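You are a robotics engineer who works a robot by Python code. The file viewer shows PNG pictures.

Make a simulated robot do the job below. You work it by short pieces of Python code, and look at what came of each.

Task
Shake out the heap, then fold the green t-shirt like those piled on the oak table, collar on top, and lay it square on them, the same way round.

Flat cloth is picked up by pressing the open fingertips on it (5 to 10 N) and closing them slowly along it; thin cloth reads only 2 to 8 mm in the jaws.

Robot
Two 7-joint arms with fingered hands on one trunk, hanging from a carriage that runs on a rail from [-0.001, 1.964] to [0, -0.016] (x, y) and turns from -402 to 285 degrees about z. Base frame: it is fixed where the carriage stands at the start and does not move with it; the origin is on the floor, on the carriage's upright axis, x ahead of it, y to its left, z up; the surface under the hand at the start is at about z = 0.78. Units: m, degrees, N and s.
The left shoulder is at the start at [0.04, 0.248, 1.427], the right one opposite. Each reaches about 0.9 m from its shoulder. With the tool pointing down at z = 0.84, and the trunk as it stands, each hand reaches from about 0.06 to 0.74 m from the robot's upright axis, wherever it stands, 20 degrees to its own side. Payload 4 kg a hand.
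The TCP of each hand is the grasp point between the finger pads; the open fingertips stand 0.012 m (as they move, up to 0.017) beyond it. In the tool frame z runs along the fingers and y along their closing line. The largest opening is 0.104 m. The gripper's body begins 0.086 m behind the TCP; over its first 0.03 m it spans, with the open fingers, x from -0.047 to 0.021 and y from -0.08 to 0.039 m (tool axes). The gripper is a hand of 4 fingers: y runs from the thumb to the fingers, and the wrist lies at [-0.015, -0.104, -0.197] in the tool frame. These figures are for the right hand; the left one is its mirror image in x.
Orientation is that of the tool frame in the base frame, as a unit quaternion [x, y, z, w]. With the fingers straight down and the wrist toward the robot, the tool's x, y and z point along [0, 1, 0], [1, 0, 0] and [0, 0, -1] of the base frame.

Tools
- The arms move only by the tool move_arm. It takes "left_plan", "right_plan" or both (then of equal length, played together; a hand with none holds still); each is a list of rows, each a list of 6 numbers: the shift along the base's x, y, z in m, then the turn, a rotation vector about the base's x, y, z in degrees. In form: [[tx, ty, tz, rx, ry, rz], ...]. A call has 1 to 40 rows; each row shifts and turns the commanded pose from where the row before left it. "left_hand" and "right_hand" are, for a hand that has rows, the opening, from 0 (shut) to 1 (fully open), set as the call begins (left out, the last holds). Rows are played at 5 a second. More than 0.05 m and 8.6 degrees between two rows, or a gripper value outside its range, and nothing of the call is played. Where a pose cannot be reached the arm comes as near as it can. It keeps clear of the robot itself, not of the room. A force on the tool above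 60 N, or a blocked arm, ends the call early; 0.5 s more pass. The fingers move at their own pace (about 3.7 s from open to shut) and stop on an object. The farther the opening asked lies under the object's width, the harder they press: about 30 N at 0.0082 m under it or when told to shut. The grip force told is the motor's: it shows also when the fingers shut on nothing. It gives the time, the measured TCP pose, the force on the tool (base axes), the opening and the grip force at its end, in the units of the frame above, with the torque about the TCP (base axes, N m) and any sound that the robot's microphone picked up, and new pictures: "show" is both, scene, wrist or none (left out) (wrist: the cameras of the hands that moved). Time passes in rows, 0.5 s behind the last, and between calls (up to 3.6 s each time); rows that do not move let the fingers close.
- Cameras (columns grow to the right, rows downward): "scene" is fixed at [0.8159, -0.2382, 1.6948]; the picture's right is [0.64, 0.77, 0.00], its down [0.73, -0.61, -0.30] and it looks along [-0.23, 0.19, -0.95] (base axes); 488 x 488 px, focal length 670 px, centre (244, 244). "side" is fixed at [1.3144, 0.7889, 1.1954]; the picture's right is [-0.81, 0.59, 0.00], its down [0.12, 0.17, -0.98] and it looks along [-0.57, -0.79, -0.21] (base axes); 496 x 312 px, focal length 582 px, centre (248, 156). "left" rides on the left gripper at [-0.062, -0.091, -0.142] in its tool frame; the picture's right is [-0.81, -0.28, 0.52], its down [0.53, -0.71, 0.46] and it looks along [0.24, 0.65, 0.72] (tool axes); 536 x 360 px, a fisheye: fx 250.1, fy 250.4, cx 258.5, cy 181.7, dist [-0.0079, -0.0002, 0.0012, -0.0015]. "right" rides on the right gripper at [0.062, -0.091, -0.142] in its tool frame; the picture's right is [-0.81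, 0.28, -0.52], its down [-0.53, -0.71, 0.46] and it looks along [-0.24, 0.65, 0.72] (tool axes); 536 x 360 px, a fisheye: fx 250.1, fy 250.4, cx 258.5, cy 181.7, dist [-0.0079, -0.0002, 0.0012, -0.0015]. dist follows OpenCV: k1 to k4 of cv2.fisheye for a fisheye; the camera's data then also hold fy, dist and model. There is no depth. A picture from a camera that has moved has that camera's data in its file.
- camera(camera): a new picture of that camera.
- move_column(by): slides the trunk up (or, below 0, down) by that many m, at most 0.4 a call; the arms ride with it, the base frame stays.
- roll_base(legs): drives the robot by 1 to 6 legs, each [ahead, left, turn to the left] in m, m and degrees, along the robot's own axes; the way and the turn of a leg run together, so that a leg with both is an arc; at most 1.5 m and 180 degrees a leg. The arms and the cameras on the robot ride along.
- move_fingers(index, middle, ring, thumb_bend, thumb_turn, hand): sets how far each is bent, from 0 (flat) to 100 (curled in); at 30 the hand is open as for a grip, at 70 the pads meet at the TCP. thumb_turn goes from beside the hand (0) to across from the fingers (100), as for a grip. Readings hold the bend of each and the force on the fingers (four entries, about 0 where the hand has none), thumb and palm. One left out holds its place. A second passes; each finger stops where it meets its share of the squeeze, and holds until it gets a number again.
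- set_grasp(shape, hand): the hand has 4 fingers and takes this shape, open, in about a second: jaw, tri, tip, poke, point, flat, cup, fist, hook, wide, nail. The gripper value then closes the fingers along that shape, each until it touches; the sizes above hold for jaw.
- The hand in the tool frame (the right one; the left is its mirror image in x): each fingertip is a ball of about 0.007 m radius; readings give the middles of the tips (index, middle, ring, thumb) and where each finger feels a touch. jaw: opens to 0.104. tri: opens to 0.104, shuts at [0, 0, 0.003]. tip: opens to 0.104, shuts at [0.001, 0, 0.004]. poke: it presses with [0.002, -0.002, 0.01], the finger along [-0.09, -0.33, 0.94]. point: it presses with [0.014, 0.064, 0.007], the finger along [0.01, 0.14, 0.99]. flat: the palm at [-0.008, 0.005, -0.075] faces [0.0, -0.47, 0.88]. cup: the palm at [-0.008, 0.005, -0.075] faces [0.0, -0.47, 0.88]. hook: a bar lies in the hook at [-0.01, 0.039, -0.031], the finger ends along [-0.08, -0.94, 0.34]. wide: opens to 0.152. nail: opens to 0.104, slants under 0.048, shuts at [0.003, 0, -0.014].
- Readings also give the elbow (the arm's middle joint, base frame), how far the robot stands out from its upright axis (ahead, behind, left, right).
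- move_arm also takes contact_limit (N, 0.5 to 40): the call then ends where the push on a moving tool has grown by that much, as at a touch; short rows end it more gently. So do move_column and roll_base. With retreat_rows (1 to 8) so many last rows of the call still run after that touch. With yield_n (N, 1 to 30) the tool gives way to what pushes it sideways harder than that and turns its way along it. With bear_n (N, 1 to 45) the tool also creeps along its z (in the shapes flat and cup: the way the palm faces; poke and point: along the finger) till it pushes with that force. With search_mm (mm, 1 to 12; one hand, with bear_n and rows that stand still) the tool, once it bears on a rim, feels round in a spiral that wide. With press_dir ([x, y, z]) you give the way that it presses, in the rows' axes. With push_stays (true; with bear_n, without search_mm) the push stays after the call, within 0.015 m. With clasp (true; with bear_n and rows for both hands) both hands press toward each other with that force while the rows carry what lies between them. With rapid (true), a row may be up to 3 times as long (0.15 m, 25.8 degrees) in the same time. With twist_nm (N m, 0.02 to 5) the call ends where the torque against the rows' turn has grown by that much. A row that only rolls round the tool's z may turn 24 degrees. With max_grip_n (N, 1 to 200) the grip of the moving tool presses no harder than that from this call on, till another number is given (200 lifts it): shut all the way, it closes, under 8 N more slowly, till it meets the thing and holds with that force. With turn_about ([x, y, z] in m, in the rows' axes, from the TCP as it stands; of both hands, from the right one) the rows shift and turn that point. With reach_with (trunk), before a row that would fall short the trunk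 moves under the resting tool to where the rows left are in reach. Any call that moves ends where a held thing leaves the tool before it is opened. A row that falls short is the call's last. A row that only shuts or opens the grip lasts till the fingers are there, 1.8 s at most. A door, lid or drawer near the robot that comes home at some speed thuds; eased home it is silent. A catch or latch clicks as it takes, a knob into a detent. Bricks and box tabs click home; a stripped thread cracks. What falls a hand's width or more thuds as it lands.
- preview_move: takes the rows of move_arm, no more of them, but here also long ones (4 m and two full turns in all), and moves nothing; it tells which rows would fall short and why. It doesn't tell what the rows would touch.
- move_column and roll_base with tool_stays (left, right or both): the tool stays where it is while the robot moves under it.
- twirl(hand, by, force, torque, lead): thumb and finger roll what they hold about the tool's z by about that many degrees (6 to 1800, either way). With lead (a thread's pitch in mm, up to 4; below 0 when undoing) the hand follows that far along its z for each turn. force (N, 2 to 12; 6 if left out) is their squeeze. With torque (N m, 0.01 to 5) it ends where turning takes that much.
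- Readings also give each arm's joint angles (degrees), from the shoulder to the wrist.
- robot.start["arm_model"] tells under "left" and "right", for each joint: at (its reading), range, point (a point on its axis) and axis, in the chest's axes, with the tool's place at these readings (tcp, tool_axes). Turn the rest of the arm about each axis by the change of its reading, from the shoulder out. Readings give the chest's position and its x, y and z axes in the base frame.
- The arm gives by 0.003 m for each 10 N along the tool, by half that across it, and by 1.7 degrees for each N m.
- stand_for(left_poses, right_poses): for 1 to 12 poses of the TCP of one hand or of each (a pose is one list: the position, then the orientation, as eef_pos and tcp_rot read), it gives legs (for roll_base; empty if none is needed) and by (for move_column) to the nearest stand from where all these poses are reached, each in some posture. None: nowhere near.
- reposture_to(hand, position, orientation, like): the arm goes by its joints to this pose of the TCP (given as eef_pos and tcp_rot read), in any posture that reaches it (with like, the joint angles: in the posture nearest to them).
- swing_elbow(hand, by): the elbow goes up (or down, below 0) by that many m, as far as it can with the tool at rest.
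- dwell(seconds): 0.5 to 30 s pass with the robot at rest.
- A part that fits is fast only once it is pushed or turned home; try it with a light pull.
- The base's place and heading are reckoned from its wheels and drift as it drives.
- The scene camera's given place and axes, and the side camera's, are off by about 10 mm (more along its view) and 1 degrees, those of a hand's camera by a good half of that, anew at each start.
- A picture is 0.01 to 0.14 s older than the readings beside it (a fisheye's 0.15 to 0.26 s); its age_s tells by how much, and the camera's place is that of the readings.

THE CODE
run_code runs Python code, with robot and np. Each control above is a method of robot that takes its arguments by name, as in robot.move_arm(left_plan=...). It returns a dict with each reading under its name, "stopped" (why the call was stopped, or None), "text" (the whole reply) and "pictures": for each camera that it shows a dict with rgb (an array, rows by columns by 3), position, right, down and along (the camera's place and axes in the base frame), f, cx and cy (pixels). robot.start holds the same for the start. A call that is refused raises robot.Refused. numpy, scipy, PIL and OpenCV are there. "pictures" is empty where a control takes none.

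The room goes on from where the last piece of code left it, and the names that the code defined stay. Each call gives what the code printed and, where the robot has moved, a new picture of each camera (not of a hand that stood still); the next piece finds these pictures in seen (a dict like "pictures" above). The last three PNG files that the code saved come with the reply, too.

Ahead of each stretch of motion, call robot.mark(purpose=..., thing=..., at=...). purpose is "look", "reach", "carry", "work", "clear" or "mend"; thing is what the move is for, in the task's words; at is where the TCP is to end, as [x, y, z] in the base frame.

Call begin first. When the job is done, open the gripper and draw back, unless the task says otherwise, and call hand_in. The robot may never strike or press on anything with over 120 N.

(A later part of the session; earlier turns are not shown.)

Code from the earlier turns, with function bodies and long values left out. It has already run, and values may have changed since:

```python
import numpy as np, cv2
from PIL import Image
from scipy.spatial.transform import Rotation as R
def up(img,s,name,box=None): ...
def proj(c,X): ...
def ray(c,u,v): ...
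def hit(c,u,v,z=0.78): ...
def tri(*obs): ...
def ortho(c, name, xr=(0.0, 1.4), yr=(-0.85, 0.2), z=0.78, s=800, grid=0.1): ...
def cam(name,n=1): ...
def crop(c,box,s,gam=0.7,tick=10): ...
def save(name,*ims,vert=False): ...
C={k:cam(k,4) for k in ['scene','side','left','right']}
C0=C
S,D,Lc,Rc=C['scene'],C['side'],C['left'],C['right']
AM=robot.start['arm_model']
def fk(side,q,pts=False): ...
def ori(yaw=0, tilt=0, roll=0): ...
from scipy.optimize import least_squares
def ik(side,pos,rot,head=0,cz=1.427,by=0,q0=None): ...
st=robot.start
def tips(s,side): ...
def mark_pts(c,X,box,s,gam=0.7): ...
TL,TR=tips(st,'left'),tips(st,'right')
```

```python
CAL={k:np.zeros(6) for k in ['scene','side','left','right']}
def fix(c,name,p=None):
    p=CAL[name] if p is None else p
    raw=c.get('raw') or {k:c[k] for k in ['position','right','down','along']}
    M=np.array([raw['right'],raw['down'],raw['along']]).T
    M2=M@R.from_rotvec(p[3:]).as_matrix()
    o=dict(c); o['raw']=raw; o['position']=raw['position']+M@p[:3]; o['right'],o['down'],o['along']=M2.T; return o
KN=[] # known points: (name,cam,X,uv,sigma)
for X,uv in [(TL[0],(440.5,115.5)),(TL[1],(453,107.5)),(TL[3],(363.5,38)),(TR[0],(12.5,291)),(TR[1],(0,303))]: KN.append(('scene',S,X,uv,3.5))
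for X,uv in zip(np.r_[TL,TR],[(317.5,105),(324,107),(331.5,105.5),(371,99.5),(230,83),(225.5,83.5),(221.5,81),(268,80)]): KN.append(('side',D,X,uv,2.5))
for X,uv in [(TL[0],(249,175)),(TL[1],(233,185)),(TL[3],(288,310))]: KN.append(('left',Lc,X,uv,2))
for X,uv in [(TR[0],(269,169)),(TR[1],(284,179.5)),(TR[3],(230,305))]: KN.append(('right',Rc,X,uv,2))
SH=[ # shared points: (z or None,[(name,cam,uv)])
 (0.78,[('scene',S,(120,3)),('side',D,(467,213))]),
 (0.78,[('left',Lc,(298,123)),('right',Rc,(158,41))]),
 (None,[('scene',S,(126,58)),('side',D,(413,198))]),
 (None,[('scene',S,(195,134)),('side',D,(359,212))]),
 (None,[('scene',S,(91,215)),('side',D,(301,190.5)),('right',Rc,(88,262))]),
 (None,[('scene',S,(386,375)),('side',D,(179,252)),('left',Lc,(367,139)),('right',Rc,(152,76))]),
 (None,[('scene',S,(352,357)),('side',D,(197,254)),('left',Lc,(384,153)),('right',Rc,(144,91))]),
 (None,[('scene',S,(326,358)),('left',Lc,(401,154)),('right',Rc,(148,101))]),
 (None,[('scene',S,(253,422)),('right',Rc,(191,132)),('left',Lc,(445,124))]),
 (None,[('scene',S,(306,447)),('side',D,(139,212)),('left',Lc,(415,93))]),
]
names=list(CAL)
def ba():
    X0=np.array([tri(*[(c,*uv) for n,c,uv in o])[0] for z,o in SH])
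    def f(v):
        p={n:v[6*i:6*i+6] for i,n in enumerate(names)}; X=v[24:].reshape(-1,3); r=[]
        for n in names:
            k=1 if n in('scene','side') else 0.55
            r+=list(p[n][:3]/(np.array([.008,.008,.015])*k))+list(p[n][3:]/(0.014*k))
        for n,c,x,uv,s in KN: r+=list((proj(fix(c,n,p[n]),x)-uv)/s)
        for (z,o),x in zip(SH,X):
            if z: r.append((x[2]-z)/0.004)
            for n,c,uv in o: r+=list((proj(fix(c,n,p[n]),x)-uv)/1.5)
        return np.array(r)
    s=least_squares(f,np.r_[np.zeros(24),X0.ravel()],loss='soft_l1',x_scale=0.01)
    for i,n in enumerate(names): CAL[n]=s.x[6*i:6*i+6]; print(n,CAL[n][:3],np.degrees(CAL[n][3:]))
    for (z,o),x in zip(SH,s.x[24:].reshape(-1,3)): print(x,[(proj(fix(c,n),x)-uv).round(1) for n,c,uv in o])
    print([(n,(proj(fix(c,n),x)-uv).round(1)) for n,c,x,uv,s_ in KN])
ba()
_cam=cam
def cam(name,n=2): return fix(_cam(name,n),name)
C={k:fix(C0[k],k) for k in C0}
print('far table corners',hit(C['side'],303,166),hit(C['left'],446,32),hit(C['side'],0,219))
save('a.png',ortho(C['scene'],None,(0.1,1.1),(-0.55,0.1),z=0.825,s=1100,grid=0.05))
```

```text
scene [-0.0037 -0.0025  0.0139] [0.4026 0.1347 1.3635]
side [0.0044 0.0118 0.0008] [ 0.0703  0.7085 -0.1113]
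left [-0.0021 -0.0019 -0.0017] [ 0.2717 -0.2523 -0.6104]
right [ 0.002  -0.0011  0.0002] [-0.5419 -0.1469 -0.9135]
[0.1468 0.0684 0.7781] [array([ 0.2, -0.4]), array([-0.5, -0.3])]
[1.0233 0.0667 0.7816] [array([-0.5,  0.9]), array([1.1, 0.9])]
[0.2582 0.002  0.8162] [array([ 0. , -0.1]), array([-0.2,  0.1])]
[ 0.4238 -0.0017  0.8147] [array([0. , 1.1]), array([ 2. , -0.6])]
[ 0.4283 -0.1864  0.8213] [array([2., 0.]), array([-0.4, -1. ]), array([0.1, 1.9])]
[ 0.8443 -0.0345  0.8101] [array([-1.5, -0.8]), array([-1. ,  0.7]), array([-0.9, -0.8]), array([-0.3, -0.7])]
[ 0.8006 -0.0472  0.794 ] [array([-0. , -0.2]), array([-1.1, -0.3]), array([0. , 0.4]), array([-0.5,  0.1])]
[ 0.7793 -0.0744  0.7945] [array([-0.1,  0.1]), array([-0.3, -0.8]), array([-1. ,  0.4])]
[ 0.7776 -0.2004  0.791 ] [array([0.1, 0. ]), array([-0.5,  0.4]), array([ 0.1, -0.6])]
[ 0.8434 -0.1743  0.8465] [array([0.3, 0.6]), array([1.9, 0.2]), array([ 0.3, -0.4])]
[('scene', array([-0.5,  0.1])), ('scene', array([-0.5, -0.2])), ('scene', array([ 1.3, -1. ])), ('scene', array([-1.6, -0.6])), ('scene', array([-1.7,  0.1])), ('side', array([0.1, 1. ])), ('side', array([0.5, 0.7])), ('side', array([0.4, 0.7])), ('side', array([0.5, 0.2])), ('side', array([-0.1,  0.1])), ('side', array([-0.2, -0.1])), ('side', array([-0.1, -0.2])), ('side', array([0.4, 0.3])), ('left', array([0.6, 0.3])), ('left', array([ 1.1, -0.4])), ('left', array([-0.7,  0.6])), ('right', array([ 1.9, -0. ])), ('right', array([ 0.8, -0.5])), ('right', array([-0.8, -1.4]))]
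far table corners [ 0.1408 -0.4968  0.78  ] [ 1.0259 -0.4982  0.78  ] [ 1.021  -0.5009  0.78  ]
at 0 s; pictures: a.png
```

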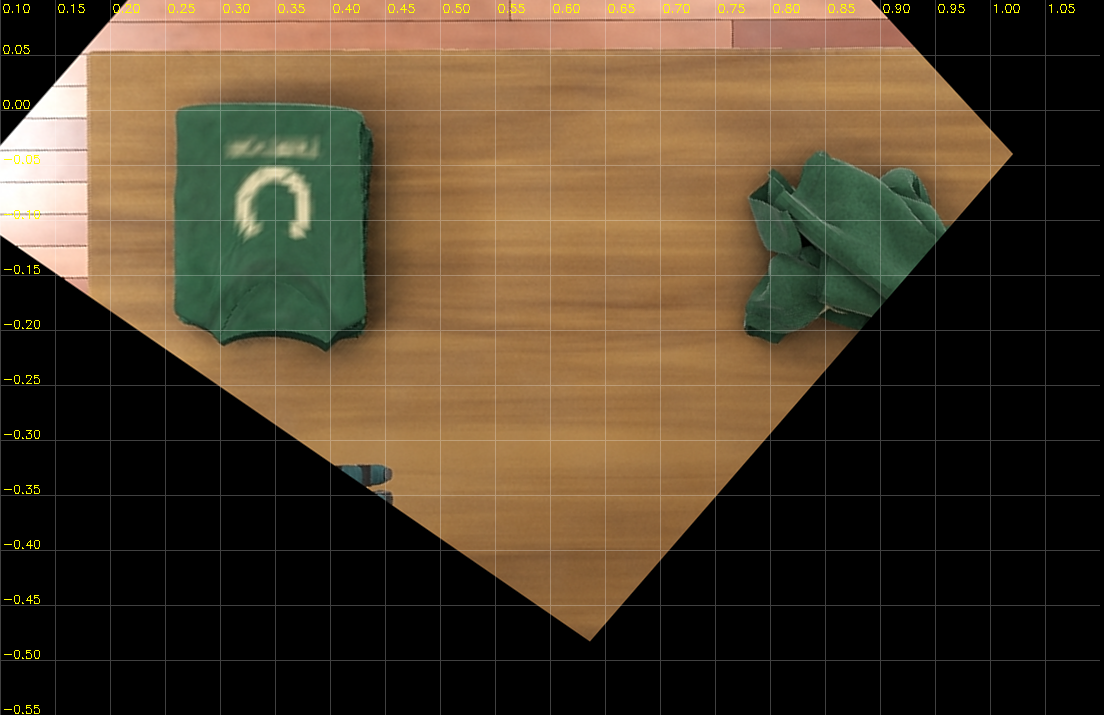

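```python
from scipy.spatial.transform import Slerp
from scipy.interpolate import CubicSpline, PchipInterpolator
ST=robot.start; LOG=[]
def pose(side): return np.array(ST[side+'_eef_pos']),R.from_quat(ST[side+'_tcp_rot'])
def ypr(r):
    return (r*ori().inv()).as_euler('ZYX',degrees=True)*[1,-1,1]
def rep(r=None):
    global ST
    if r is not None: ST=r; LOG.append({k:v for k,v in r.items() if k!='pictures'})
    r=ST
    print('t',r['time'],'stopped',r['stopped'],'base',r['robot x, y, heading'],'chest z',r['chest position'][2],'out',r['stands out'])
    for s in ['left','right']:
        print(' ',s,np.array(r[s+'_eef_pos']),'ytr',ypr(pose(s)[1]).round(),'F',r[s+'_wrist_force'],'w',r[s+'_gripper_width'],'gf',r[s+'_gripper_force'],'ff',r[s+'_finger forces'],'elb',np.round(r[s+'_elbow'],2),'q',np.round(r[s+'_joint angles']))
    extra=[l for l in r['text'].split('\n') if not any(l.startswith(k) for k in ['left_','right_','time','trunk travel','robot x','stands out','chest '])]
    if extra: print('  >',' | '.join(extra))
def plan(ways,step=0.04,astep=7.5,n=None,hold=0,start=None,ease=True):
    # ways: {side:[(pos,rot or None),...]} all with the same number of waypoints; smooth path through them
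    K=len(next(iter(ways.values()))); Ps={};Rs={}
    for s,w in ways.items():
        p,r=pose(s) if not start or s not in start else start[s]; ps=[p];rs=[r]
        for a,b in w: ps.append(np.array(a,float) if a is not None else ps[-1]); rs.append(b if b is not None else rs[-1])
        Ps[s]=np.array(ps);Rs[s]=rs
    d=[max(max(np.linalg.norm(Ps[s][i+1]-Ps[s][i])/step,np.degrees((Rs[s][i+1]*Rs[s][i].inv()).magnitude())/astep,1e-3) for s in ways) for i in range(K)]
    T=np.r_[0,np.cumsum(d)]
    N=n or max(1,int(np.ceil(T[-1]))+(1 if ease and T[-1]>2 else 0))
    while True:
        w=np.ones(N)
        if ease and N>3: w[0]=w[-1]=0.5
        t=np.clip(np.r_[0,np.cumsum(w)]/w.sum()*T[-1],0,T[-1]); out={}; ok=True
        for s in ways:
            p=PchipInterpolator(T,Ps[s])(t); r=Slerp(T,R.concatenate(Rs[s]))(t)
            rows=np.c_[np.diff(p,axis=0),np.degrees((r[1:]*r[:-1].inv()).as_rotvec())]
            if np.linalg.norm(rows[:,:3],axis=1).max()>max(0.0495,step*1.1) or np.linalg.norm(rows[:,3:],axis=1).max()>max(8.5,astep*1.1): ok=False
            out[s+'_plan']=rows.round(5).tolist()+[[0.]*6]*hold
        if ok: return out
        N+=1
def go(L=None,Rr=None,step=0.04,astep=7.5,n=None,hold=0,ease=True,pre=False,**kw):
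    ways={}
    if L is not None: ways['left']=L
    if Rr is not None: ways['right']=Rr
    pl=plan(ways,step,astep,n,hold,ease=ease)
    if pre: print(robot.preview_move(**pl)['text']); return
    rep(robot.move_arm(**pl,**kw))
def still(sides,n,**kw):
    rep(robot.move_arm(**{s+'_plan':[[0.]*6]*n for s in sides},**kw))
def shots(n=2,which=('scene','side','left','right')):
    global C
    C={k:cam(k,n) for k in which}; return C
for head in [0,-8]:
  for cz in [1.2,1.12]:
    for tilt in [10,25]:
      print(head,cz,tilt,'L',ik('left',[0.80,-0.085,0.80],ori(-25,tilt),head,cz),'R',ik('right',[0.80,-0.18,0.79],ori(5,tilt),head,cz))
print(robot.stand_for(left_poses=[[0.80,-0.085,0.80,*ori(-25,20).as_quat()]],right_poses=[[0.80,-0.18,0.79,*ori(5,20).as_quat()]])['text'])
```

```text
0 1.2 10 L (0.038, 5.7, array([ 64., -18., -31.,  10.,  19., -23.,   1.]), array([0.32, 0.13, 1.09])) R (0.0, 0.0, array([ 55.,   3., -23.,  31.,  15., -36.,   7.]), array([ 0.32, -0.25,  1.04]))
0 1.2 25 L (0.024, 1.8, array([ 61., -17., -37.,  10.,  23.,  -8.,   3.]), array([0.32, 0.13, 1.07])) R (0.0, 0.0, array([ 43.,   6., -22.,  46.,   5., -24.,  16.]), array([ 0.28, -0.27,  0.98]))
0 1.12 10 L (0.02, 3.8, array([ 71., -19., -27.,  10.,  20., -31.,  -1.]), array([0.33, 0.13, 1.05])) R (0.0, 0.0, array([ 54.,   6., -23.,  47.,  15., -50.,   9.]), array([ 0.32, -0.27,  0.95]))
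0 1.12 25 L (0.0, 0.0, array([ 66., -17., -30.,  15.,  22., -19.,  -1.]), array([0.33, 0.14, 1.02])) R (0.0, 0.0, array([ 43.,   9., -23.,  60.,   8., -37.,  16.]), array([ 0.28, -0.29,  0.9 ]))
-8 1.2 10 L (0.013, 2.1, array([ 65., -12., -26.,  10.,  20., -26.,  -0.]), array([0.36, 0.12, 1.09])) R (0.017, 2.7, array([ 64.,  -9., -24.,  10.,  17., -25.,   3.]), array([ 0.31, -0.23,  1.09]))
-8 1.2 25 L (0.0, 0.0, array([ 55.,  -5., -36.,  26.,  15., -16.,  13.]), array([0.34, 0.15, 1.04])) R (0.0, 0.0, array([ 59.,  -8., -24.,  14.,  13., -10.,   5.]), array([ 0.3 , -0.24,  1.06]))
-8 1.12 10 L (0.0, 0.0, array([ 66.,  -9., -27.,  24.,  19., -41.,   3.]), array([0.36, 0.13, 1.02])) R (0.0, 0.0, array([ 70.,  -9., -21.,  14.,  16., -36.,   1.]), array([ 0.32, -0.23,  1.04]))
-8 1.12 25 L (0.0, 0.0, array([ 52.,  -1., -34.,  47.,  13., -32.,  14.]), array([0.34, 0.18, 0.94])) R (0.0, 0.0, array([ 51.,  -2., -26.,  44.,   9., -31.,  11.]), array([ 0.28, -0.27,  0.94]))
legs: None
by: None
at 0 s; pictures: scene, side
```

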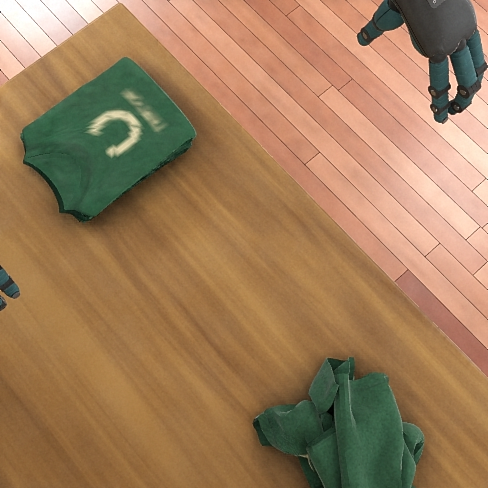

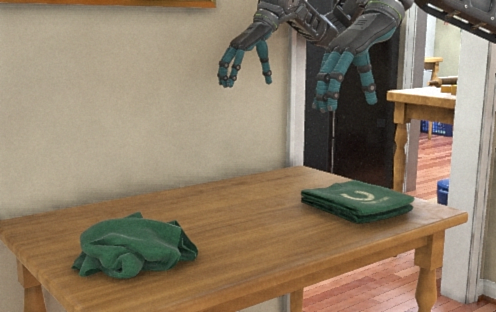

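```python
def sf(L=None,Rr=None):
    kw={}
    if L: kw['left_poses']=[[*p,*r.as_quat()] for p,r in L]
    if Rr: kw['right_poses']=[[*p,*r.as_quat()] for p,r in Rr]
    return robot.stand_for(**kw)['text'].replace('\n',' ; ')
print(sf(L=[([0.80,-0.085,0.80],ori(-25,20))]))
print(sf(L=[([0.85,-0.05,0.81],ori(-25,20))]))
print(sf(L=[([0.85,-0.05,0.81],ori(-25,0))]))
print(sf(Rr=[([0.80,-0.18,0.79],ori(5,20))]))
print(sf(Rr=[([0.80,-0.18,0.79],ori(5,0))]))
print(sf(L=[([0.80,-0.085,0.80],ori(-25,35))],Rr=[([0.80,-0.18,0.79],ori(5,35))]))
print(sf(L=[([0.90,-0.35,0.79],ori(-35,10))]))
go(L=[([0.73,-0.03,1.07],ori(-25,15))],Rr=[([0.72,-0.25,1.07],ori(5,15))],pre=True)
```

```text
legs: [[0.0, 0.0, -30.0]] ; by: -0.4
legs: [[0.0, 0.0, -60.0]] ; by: -0.2
legs: [[0.0, 0.0, -60.0]] ; by: -0.3
legs: [[0.0, 0.0, 15.0]] ; by: -0.4
legs: [[0.0, 0.0, 30.0]] ; by: -0.4
legs: [] ; by: -0.5
legs: [[0.0, 0.0, -90.0]] ; by: -0.4
every row is in reach
left fingertips at the last pose, as now bent (base frame): [[0.779, -0.059, 1.082], [0.787, -0.044, 1.081], [0.794, -0.029, 1.086], [0.679, -0.006, 1.053]]
right fingertips at the last pose, as now bent (base frame): [[0.776, -0.239, 1.082], [0.779, -0.256, 1.081], [0.779, -0.273, 1.085], [0.664, -0.255, 1.053]]
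at 0 s; pictures: scene, side
```

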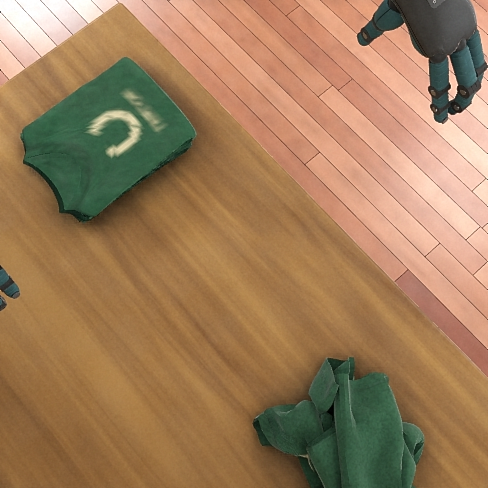

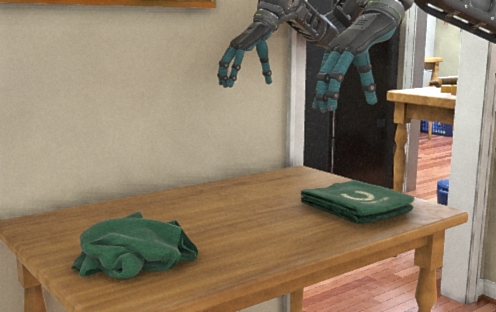

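```python
robot.mark(purpose='reach',thing='green t-shirt heap',at=[0.73,-0.03,0.93])
go(L=[([0.73,-0.03,1.085],ori(-25,15))],Rr=[([0.72,-0.25,1.085],ori(5,15))],left_hand=0.6,right_hand=0.6)
rep(robot.move_column(by=-0.16))
shots(3)
save('a.png',crop(C['left'],(230,40,460,260),4.5))
save('b.png',crop(C['right'],(60,40,290,260),4.5))
```

```text
t 2.1 stopped None base [0.0002, -0.0009, -0.0] chest z 1.4266 out [0.8, 0.09, 0.32, 0.43]
  left [ 0.7303 -0.0301  1.0846] ytr [-25.  15.   0.] F [-0.4, 0.0, 0.2] w 0.062 gf 0.0 ff [0.1, 0.1, 0.0, 0.0, 0.0, 0.1] elb [0.3  0.24 1.23] q [ 49.   2. -44.  59.  21. -46.  14.]
  right [ 0.7208 -0.25    1.0849] ytr [ 5. 15.  0.] F [0.6, -0.3, -0.1] w 0.0626 gf 0.0 ff [0.1, 0.0, 0.0, 0.0, 0.0, 0.0] elb [ 0.23 -0.36  1.19] q [ 34.  22. -22.  79.  20. -53.  13.]
  > left joints allow a turn about the tool's z of: [50.0, -70.0] | right joints allow a turn about the tool's z of: [110.0, -90.0]
t 4.6 stopped None base [0.0002, -0.0009, -0.0] chest z 1.2673 out [0.8, 0.09, 0.32, 0.43]
  left [ 0.7303 -0.0301  0.9257] ytr [-25.  15.   0.] F [-0.5, -0.3, 0.2] w 0.062 gf 0.1 ff [0.1, 0.1, 0.0, 0.0, 0.0, 0.1] elb [0.3  0.24 1.07] q [ 50.   2. -44.  59.  21. -46.  15.]
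  right [ 0.7201 -0.2504  0.9263] ytr [ 5. 15.  0.] F [0.1, -0.4, -0.1] w 0.0626 gf 0.0 ff [0.0, 0.1, 0.1, 0.0, 0.0, 0.1] elb [ 0.23 -0.36  1.03] q [ 33.  22. -22.  79.  20. -53.  14.]
at 5 s; pictures: scene, right, left, side, a.png, b.png
```

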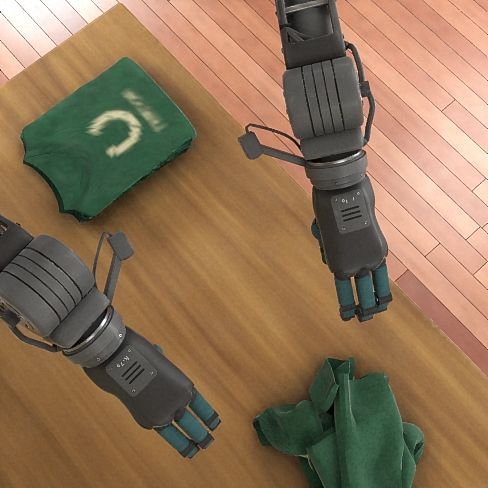

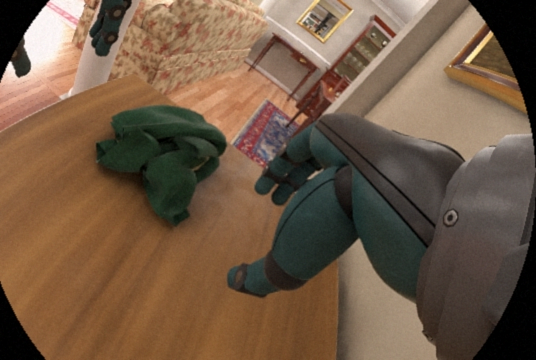

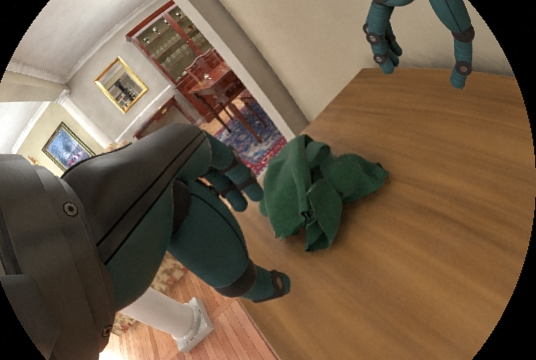

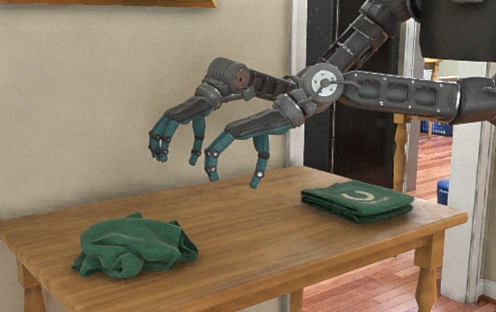

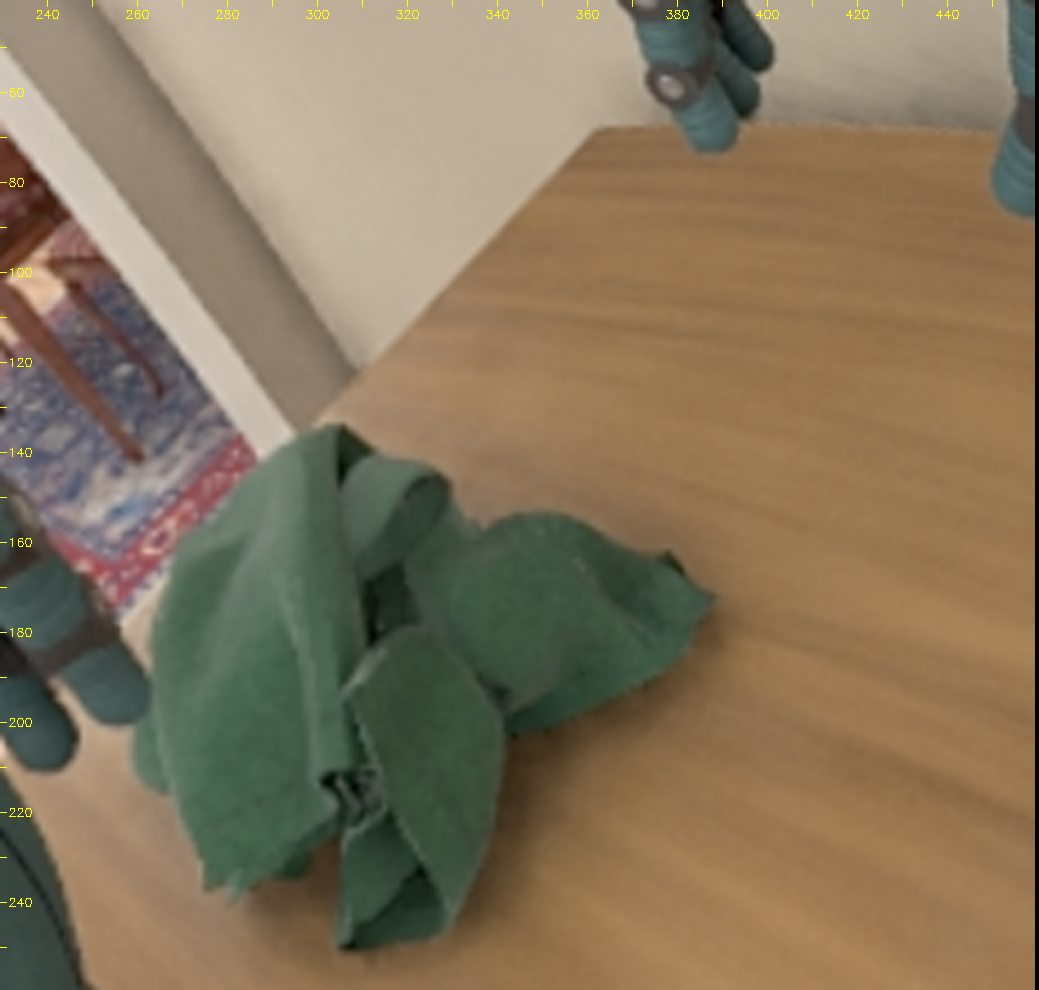

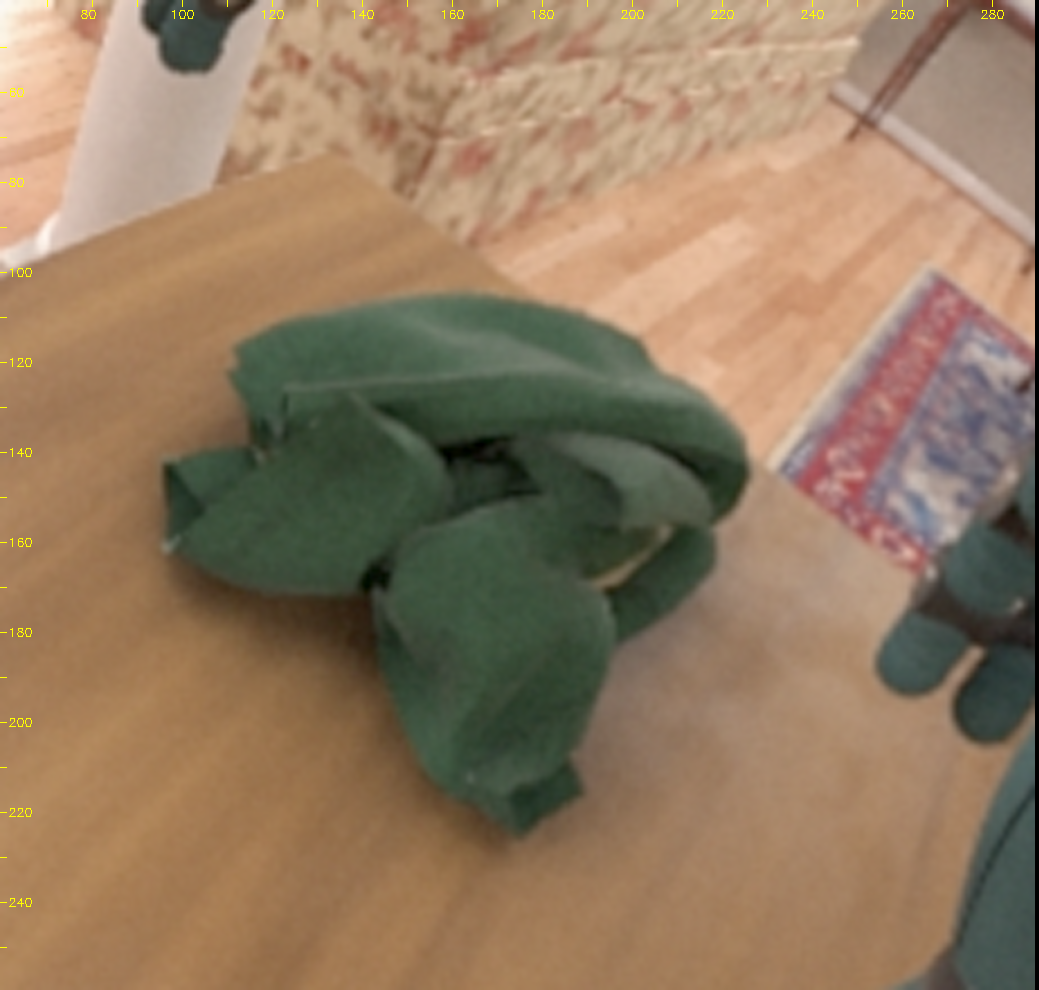

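```python
S,D,Lc,Rc=C['scene'],C['side'],C['left'],C['right']
pts={'Ltop':[(S,338,385),(Lc,306,192),(Rc,138,127)],'Lnear':[(S,326,358),(Lc,328,246),(Rc,96,161)],'Lfar':[(S,352,357),(Lc,305,250),(Rc,96,142)],
'Lbend':[(S,309,393),(Lc,341,198)],'Lback':[(S,320,413),(Lc,322,179),(Rc,158,145)],'ridge':[(S,340,374),(Lc,301,212),(Rc,123,126)],'hemc':[(S,386,375),(Lc,275,236),(Rc,112,118)],
'Rtip':[(S,253,422),(Lc,388,172),(Rc,175,225)],'Rtip2':[(S,262,445),(Lc,378,162),(Rc,189,216)],'collar':[(S,306,447),(Lc,328,148),(Rc,198,156)],'Rmid':[(S,281,412),(Lc,360,172),(Rc,160,192)]}
for k,v in pts.items(): print(k,*tri(*v))
save('a.png',ortho(S,None,(0.72,0.95),(-0.25,-0.0),z=0.81,s=3600,grid=0.02))
save('b.png',mark_pts(D,np.r_[tips(ST,'left'),tips(ST,'right')],(140,110,280,200),6),mark_pts(S,np.r_[tips(ST,'left'),tips(ST,'right')],(150,270,400,470),3))
```

```text
Ltop [ 0.8136 -0.0973  0.8517] [array([-1.4, -0. ]), array([-3.8, -1.5]), array([-1.5,  2.8])]
Lnear [ 0.7792 -0.072   0.7932] [array([ 1., -1.]), array([-1.7, -2.6]), array([-1.3,  2.9])]
Lfar [ 0.8007 -0.0486  0.7964] [array([-0.5,  0.3]), array([-2.7, -2. ]), array([-2. ,  2.3])]
Lbend [ 0.7969 -0.1257  0.8098] [array([-1.7,  0.3]), array([-1.6,  0.7])]
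Lback [ 0.8241 -0.1301  0.8378] [array([ 1.6, -2.4]), array([-3., -3.]), array([-0.5,  5. ])]
ridge [ 0.807 -0.08   0.842] [array([ 2.1, -1.5]), array([-1.4, -4.1]), array([-2.1,  3.9])]
hemc [ 0.846  -0.0351  0.8085] [array([-1.1,  0.7]), array([-2.6, -1.1]), array([-1.5,  1.6])]
Rtip [ 0.7778 -0.2011  0.7925] [array([-0.1,  0.4]), array([-1.8, -2. ]), array([-2.4,  2.1])]
Rtip2 [ 0.8052 -0.2112  0.7908] [array([-0.9, -0.4]), array([-2.8, -1.1]), array([-1.1,  2.4])]
collar [ 0.8436 -0.1738  0.8473] [array([0.8, 0.5]), array([-1.2, -3.1]), array([-3.2,  2.4])]
Rmid [ 0.7912 -0.1667  0.8177] [array([-0.4, -0.9]), array([-0.5,  1. ]), array([1.7, 0.2])]
at 5 s; pictures: a.png, b.png
```

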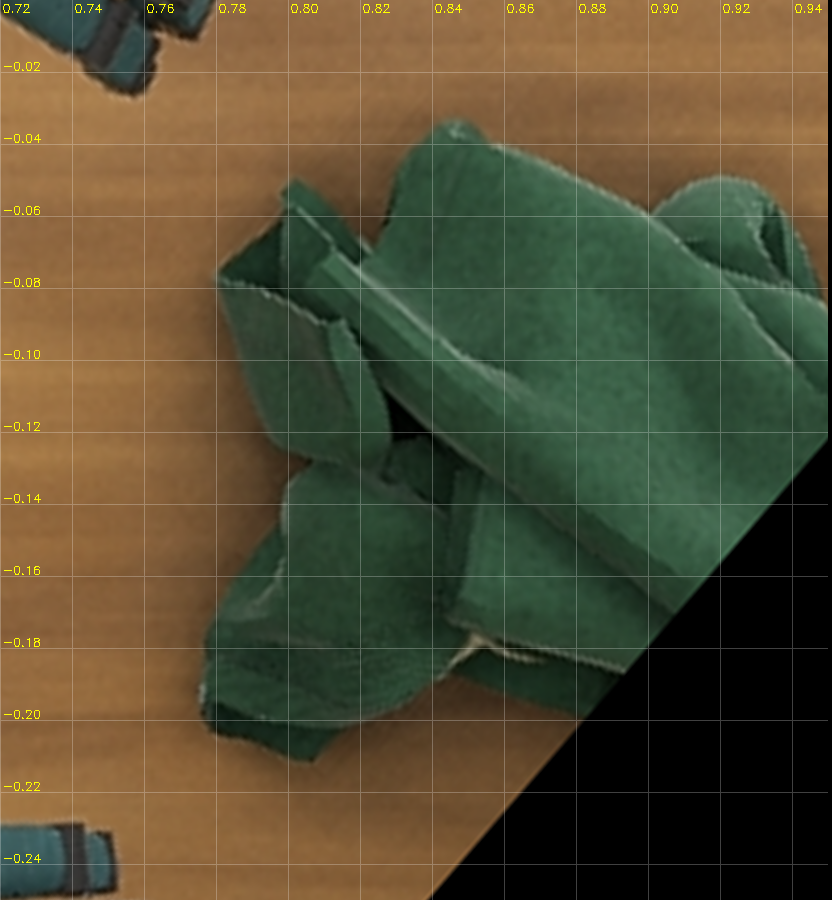

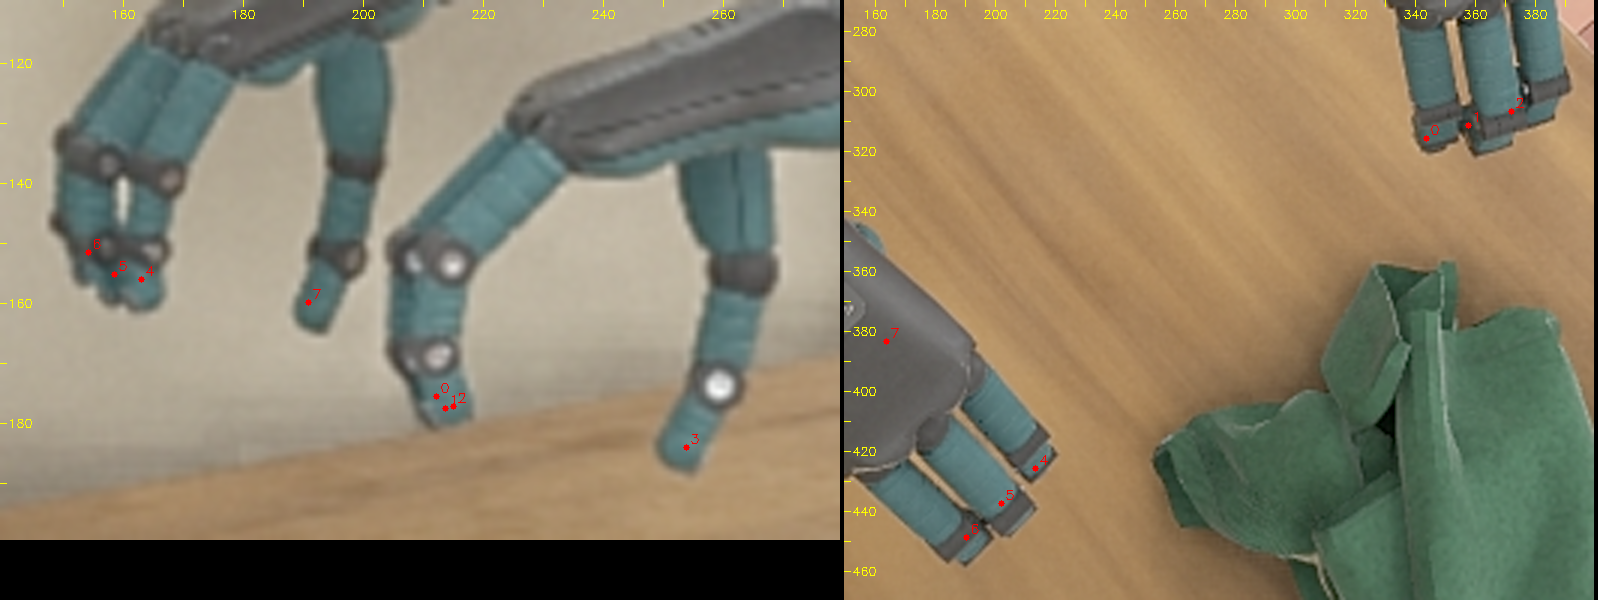

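```python
for head in [-6,-9,-12]:
  for cz in [1.17,1.12,1.07]:
    for tilt in [12]:
      print(head,cz,tilt,'L',ik('left',[0.78,-0.104,0.795],ori(-18,tilt),head,cz),'R',ik('right',[0.79,-0.176,0.795],ori(5,tilt),head,cz))
```

```text
-6 1.17 12 L (0.002, 0.3, array([ 66., -16., -32.,  11.,   7., -29.,  21.]), array([0.34, 0.11, 1.07])) R (0.0, 0.0, array([ 57.,  -3., -24.,  30.,  13., -37.,   7.]), array([ 0.3 , -0.25,  1.02]))
-6 1.12 12 L (0.0, 0.0, array([ 62., -11., -33.,  31.,   8., -43.,  21.]), array([0.34, 0.13, 0.99])) R (0.0, 0.0, array([ 57.,  -1., -25.,  41.,  14., -46.,   8.]), array([ 0.3 , -0.26,  0.97]))
-6 1.07 12 L (0.0, 0.0, array([ 62., -10., -33.,  39.,   9., -51.,  21.]), array([0.35, 0.14, 0.95])) R (0.0, 0.0, array([ 58.,  -0., -25.,  47.,  15., -53.,   9.]), array([ 0.3 , -0.27,  0.92]))
-9 1.17 12 L (0.0, 0.0, array([ 58.,  -8., -33.,  30.,   6., -39.,  24.]), array([0.35, 0.13, 1.02])) R (0.002, 0.3, array([ 67., -11., -22.,  11.,  15., -28.,   2.]), array([ 0.31, -0.23,  1.07]))
-9 1.12 12 L (0.0, 0.0, array([ 57.,  -6., -33.,  41.,   7., -48.,  23.]), array([0.35, 0.14, 0.97])) R (0.0, 0.0, array([ 61.,  -6., -25.,  31.,  14., -42.,   6.]), array([ 0.3 , -0.25,  0.99]))
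-9 1.07 12 L (0.0, 0.0, array([ 59.,  -5., -32.,  46.,   9., -55.,  22.]), array([0.36, 0.15, 0.93])) R (0.0, 0.0, array([ 62.,  -5., -25.,  39.,  15., -50.,   7.]), array([ 0.3 , -0.26,  0.94]))
-12 1.17 12 L (0.0, 0.0, array([ 53.,  -3., -33.,  40.,   6., -43.,  25.]), array([0.35, 0.14, 1.  ])) R (0.011, 1.8, array([ 67., -13., -24.,  10.,  15., -26.,   2.]), array([ 0.3 , -0.23,  1.07]))
-12 1.12 12 L (0.0, 0.0, array([ 54.,  -1., -32.,  48.,   7., -51.,  24.]), array([0.36, 0.15, 0.95])) R (0.001, 0.2, array([ 71., -14., -21.,  11.,  15., -33.,   1.]), array([ 0.3 , -0.23,  1.04]))
-12 1.07 12 L (0.0, 0.0, array([ 56.,  -1., -31.,  53.,   8., -57.,  23.]), array([0.36, 0.16, 0.91])) R (0.0, 0.0, array([ 67., -10., -24.,  28.,  15., -45.,   5.]), array([ 0.3 , -0.25,  0.97]))
at 5 s; pictures: none, as the robot has not moved
```

```python
robot.mark(purpose='reach',thing='green t-shirt, first sleeve',at=[0.78,-0.104,0.795])
rep(robot.roll_base(legs=[[0,0,-8]]))
rep(robot.move_column(by=-0.15,tool_stays='both'))
go(L=[([0.778,-0.104,0.885],ori(-18,12)),([0.78,-0.104,0.795],None)],pre=True)
```

```text
t 5.9 stopped None base [0.001, 0.0004, -7.9] chest z 1.2673 out [0.8, 0.09, 0.32, 0.43]
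  left [ 0.7191 -0.1308  0.9254] ytr [-33.  15.   0.] F [-0.5, -0.3, 0.2] w 0.0623 gf 0.2 ff [0.0, 0.1, 0.0, 0.1, 0.0, 0.0] elb [0.33 0.19 1.07] q [ 50.   2. -44.  59.  21. -46.  15.]
  right [ 0.6787 -0.3472  0.9249] ytr [-3. 15. -0.] F [0.7, -0.5, 0.2] w 0.0626 gf 0.1 ff [0.0, 0.0, 0.0, 0.0, 0.0, 0.0] elb [ 0.18 -0.39  1.03] q [ 33.  22. -22.  79.  20. -53.  14.]
t 8.7 stopped None base [0.001, 0.0004, -7.9] chest z 1.1195 out [0.79, 0.09, 0.32, 0.44]
  left [ 0.7189 -0.1309  0.9261] ytr [-33.  15.   0.] F [-0.5, 0.0, 0.1] w 0.0623 gf 0.0 ff [0.0, 0.0, 0.0, 0.0, 0.0, 0.0] elb [0.36 0.2  0.97] q [ 59.   3. -40.  68.  26. -63.  15.]
  right [ 0.6789 -0.3469  0.926 ] ytr [-3. 15. -0.] F [0.3, -0.2, -0.2] w 0.0626 gf 0.0 ff [0.0, 0.0, 0.0, 0.0, 0.0, 0.0] elb [ 0.22 -0.4   0.92] q [ 44.  24. -20.  87.  24. -71.  14.]
every row is in reach
left fingertips at the last pose, as now bent (base frame): [[0.814, -0.121, 0.798], [0.82, -0.105, 0.798], [0.825, -0.09, 0.802], [0.744, -0.092, 0.783]]
at 9 s; pictures: scene, right, left, side
```

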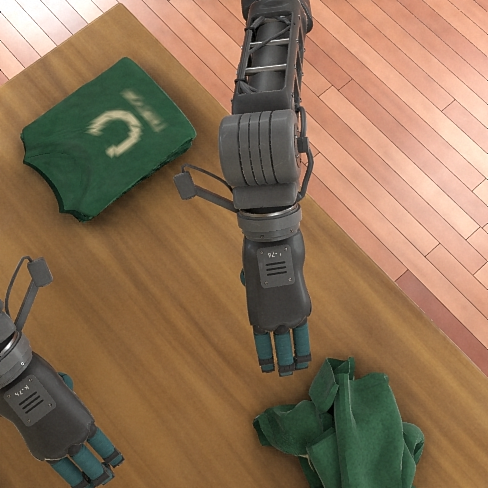

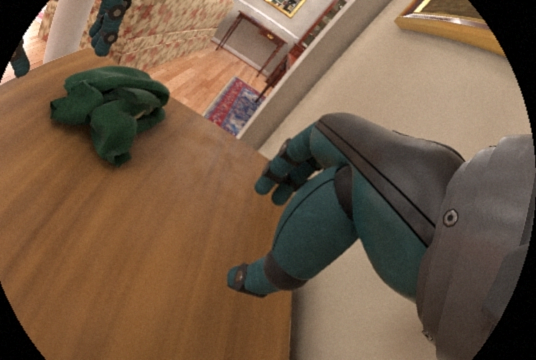

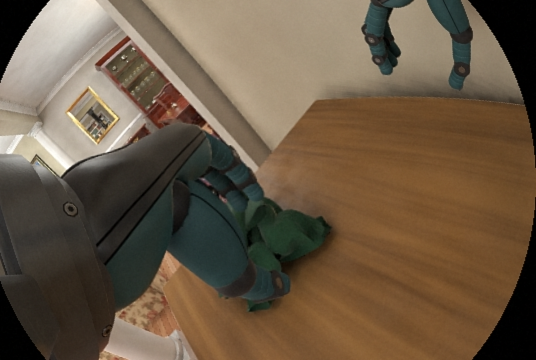

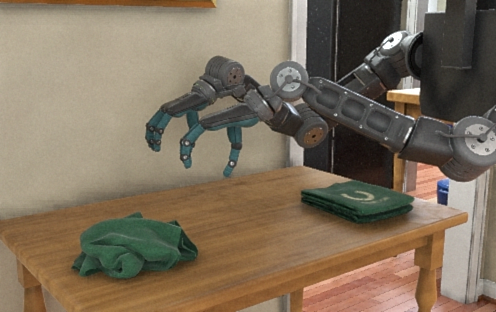

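```python
go(L=[([0.778,-0.104,0.878],ori(-18,10)),([0.779,-0.104,0.825],None)],left_hand=0.48,step=0.03)
go(L=[([0.779,-0.104,0.788],None)],step=0.008,contact_limit=4)
print(tips(ST,'left'))
shots(2)
save('a.png',crop(C['left'],(190,130,370,330),4.5),crop(C['right'],(20,30,200,180),4.5))
save('b.png',crop(C['side'],(60,150,260,290),5))
```

```text
t 10.4 stopped None base [0.001, 0.0004, -7.9] chest z 1.1176 out [0.85, 0.09, 0.32, 0.44]
  left [ 0.7794 -0.1038  0.8246] ytr [-18.  10.  -0.] F [-0.3, -0.1, 0.1] w 0.0499 gf 0.0 ff [0.0, 0.1, 0.0, 0.1, 0.0, 0.0] elb [0.37 0.16 1.01] q [ 67.  -2. -54.  39.  26. -50.  30.]
  right [ 0.6789 -0.3467  0.9249] ytr [-3. 15. -0.] F [0.1, -0.4, 0.1] w 0.0626 gf 0.1 ff [0.0, 0.0, 0.0, 0.0, 0.0, 0.0] elb [ 0.22 -0.4   0.92] q [ 45.  24. -20.  87.  24. -71.  14.]
  > left joints allow a turn about the tool's z of: [30.0, -30.0]
t 12.6 stopped stopped in row 6 (left hand): the force on the tool changed by as much as was asked; the commanded pose now lies on the row's line, as far along as the tool got base [0.001, 0.0004, -7.9] chest z 1.1174 out [0.85, 0.09, 0.31, 0.44]
  left [ 0.7791 -0.1044  0.7948] ytr [-18.  10.  -0.] F [-0.7, -0.5, 1.0] w 0.0499 gf 0.0 ff [0.1, 0.0, 0.1, 0.1, 0.1, 0.1] elb [0.37 0.16 1.01] q [ 68.  -2. -61.  35.  30. -45.  33.]
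  right [ 0.6791 -0.3467  0.9248] ytr [-3. 15. -0.] F [0.3, -0.6, -0.2] w 0.0626 gf 0.0 ff [0.1, 0.0, 0.1, 0.1, 0.1, 0.1] elb [ 0.22 -0.4   0.92] q [ 45.  24. -20.  87.  24. -72.  14.]
  > left joints allow a turn about the tool's z of: [20.0, -30.0] | stopped in row 6 (left hand): the force on the tool changed by as much as was asked; the commanded pose now lies on the row's line, as far along as the tool got
[[ 0.808  -0.1197  0.7969]
 [ 0.813  -0.103   0.7968]
 [ 0.8179 -0.0887  0.8004]
 [ 0.7479 -0.0943  0.7865]]
at 13 s; pictures: scene, left, side, a.png, b.png
```

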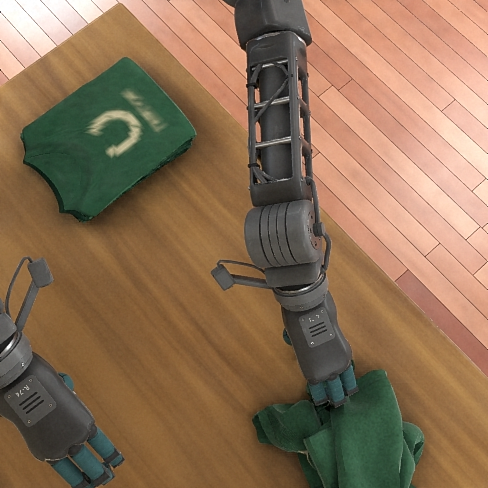

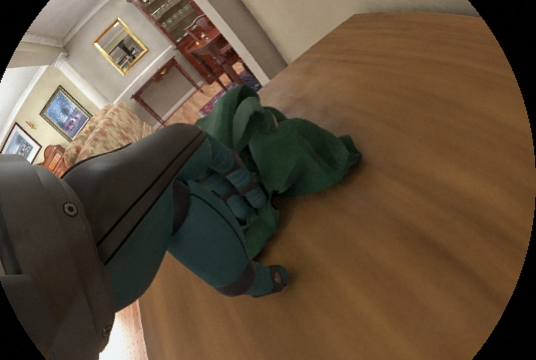

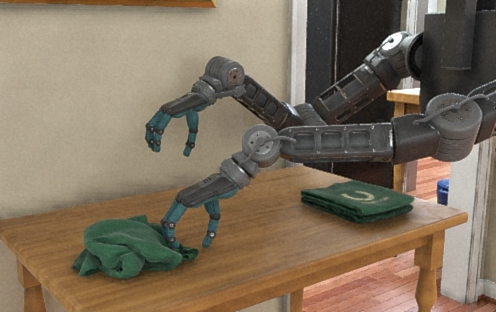

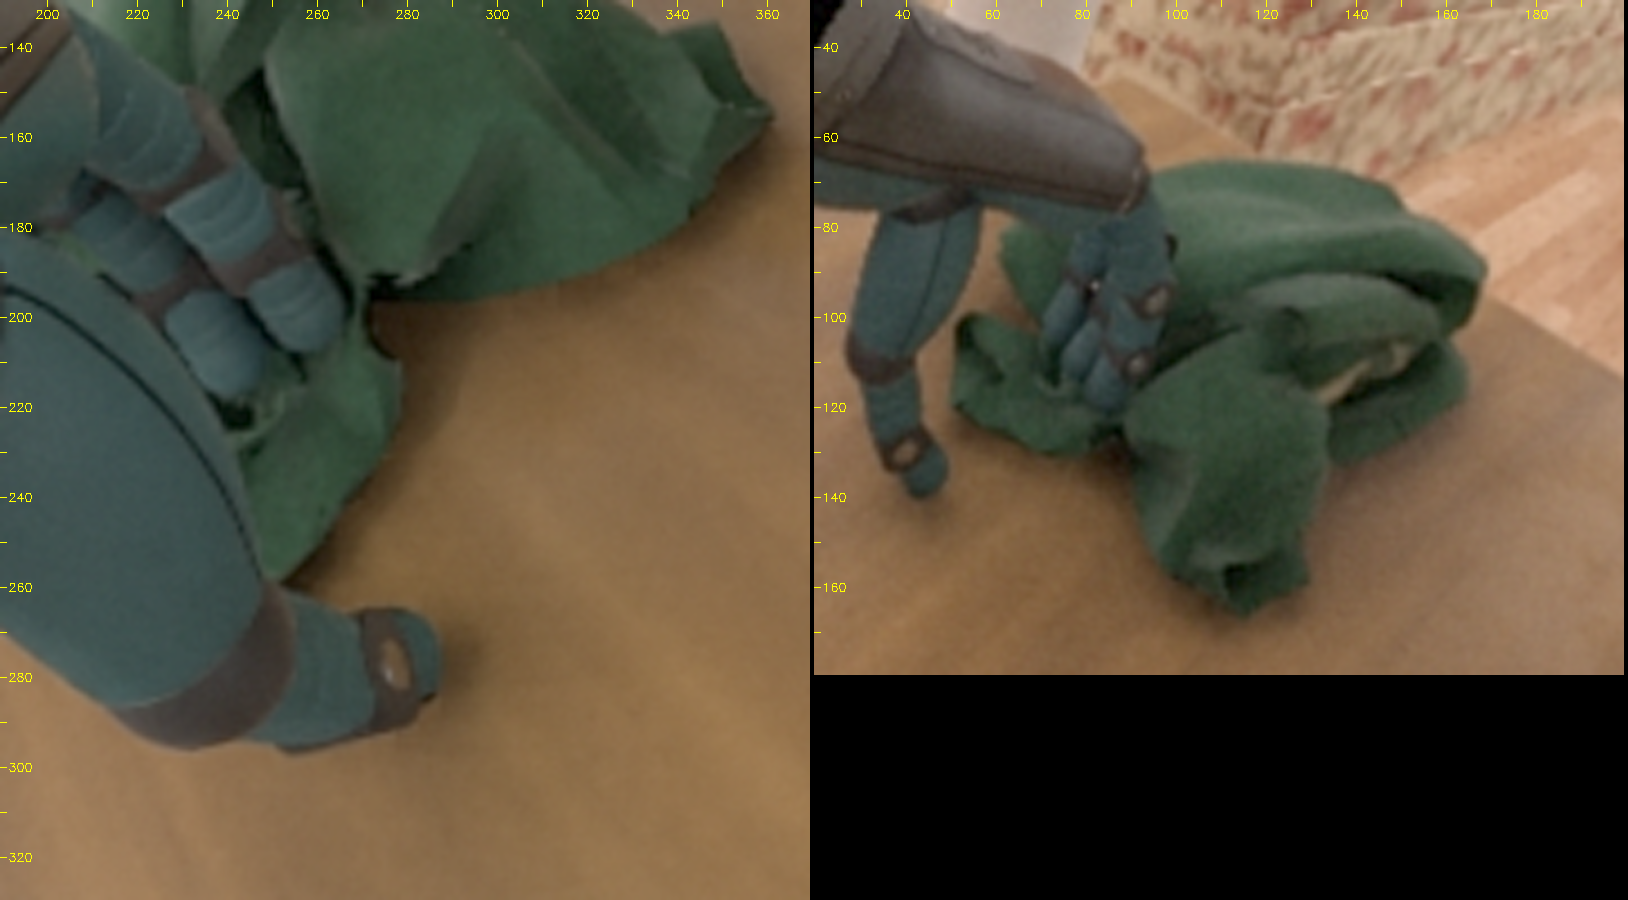

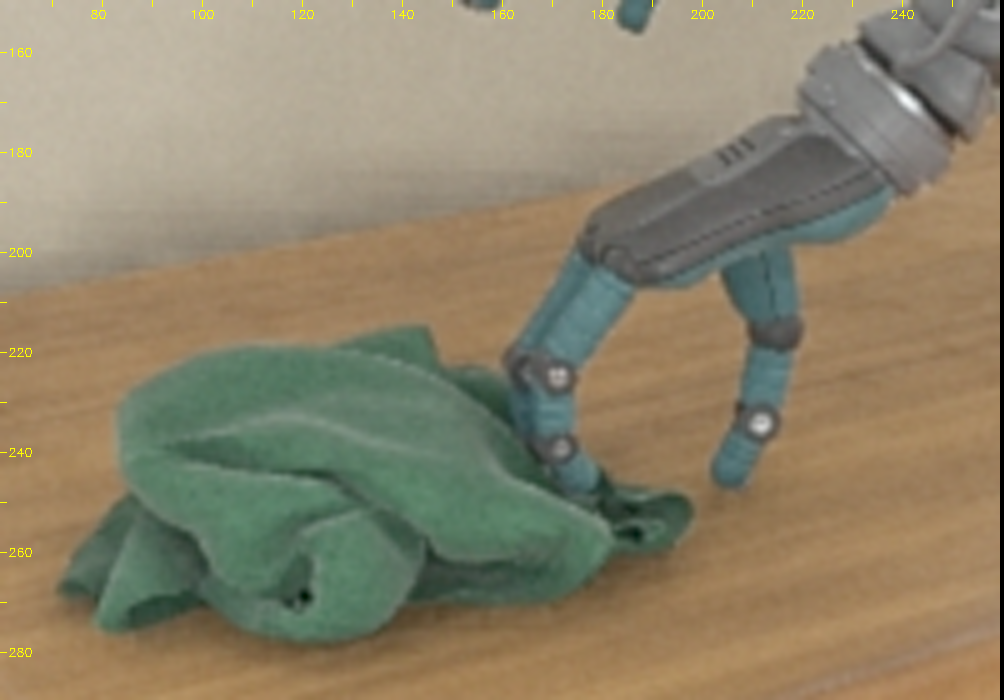

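```python
rep(robot.move_arm(left_plan=[[0.001,-0.0003,0,0,0,0]]*8+[[0.]*6]*4,left_hand=0.0,bear_n=5))
print(tips(ST,'left'))
shots(2)
save('a.png',crop(C['left'],(190,130,370,330),4.5),crop(C['right'],(20,30,200,180),4.5))
save('b.png',crop(C['side'],(60,150,260,290),5))
```

```text
t 15.4 stopped None base [0.001, 0.0004, -8.0] chest z 1.1174 out [0.84, 0.09, 0.31, 0.44]
  left [ 0.7887 -0.1069  0.7897] ytr [-18.  10.  -0.] F [-0.8, -0.5, 2.6] w 0.0 gf 29.8 ff [0.0, 0.0, 0.0, 0.0, 0.0, 0.1] elb [0.37 0.13 1.02] q [ 70.  -7. -60.  24.  32. -40.  28.]
  right [ 0.6791 -0.3469  0.9248] ytr [-3. 15. -0.] F [0.2, -0.5, 0.0] w 0.0626 gf 0.1 ff [0.0, 0.0, 0.1, 0.1, 0.1, 0.0] elb [ 0.22 -0.4   0.92] q [ 45.  24. -20.  87.  24. -71.  14.]
  > left joints allow a turn about the tool's z of: [10.0, -10.0]
[[ 0.7887 -0.1149  0.7861]
 [ 0.7914 -0.0961  0.785 ]
 [ 0.7959 -0.0814  0.7883]
 [ 0.789  -0.106   0.7869]]
at 16 s; pictures: scene, left, side, a.png, b.png
```

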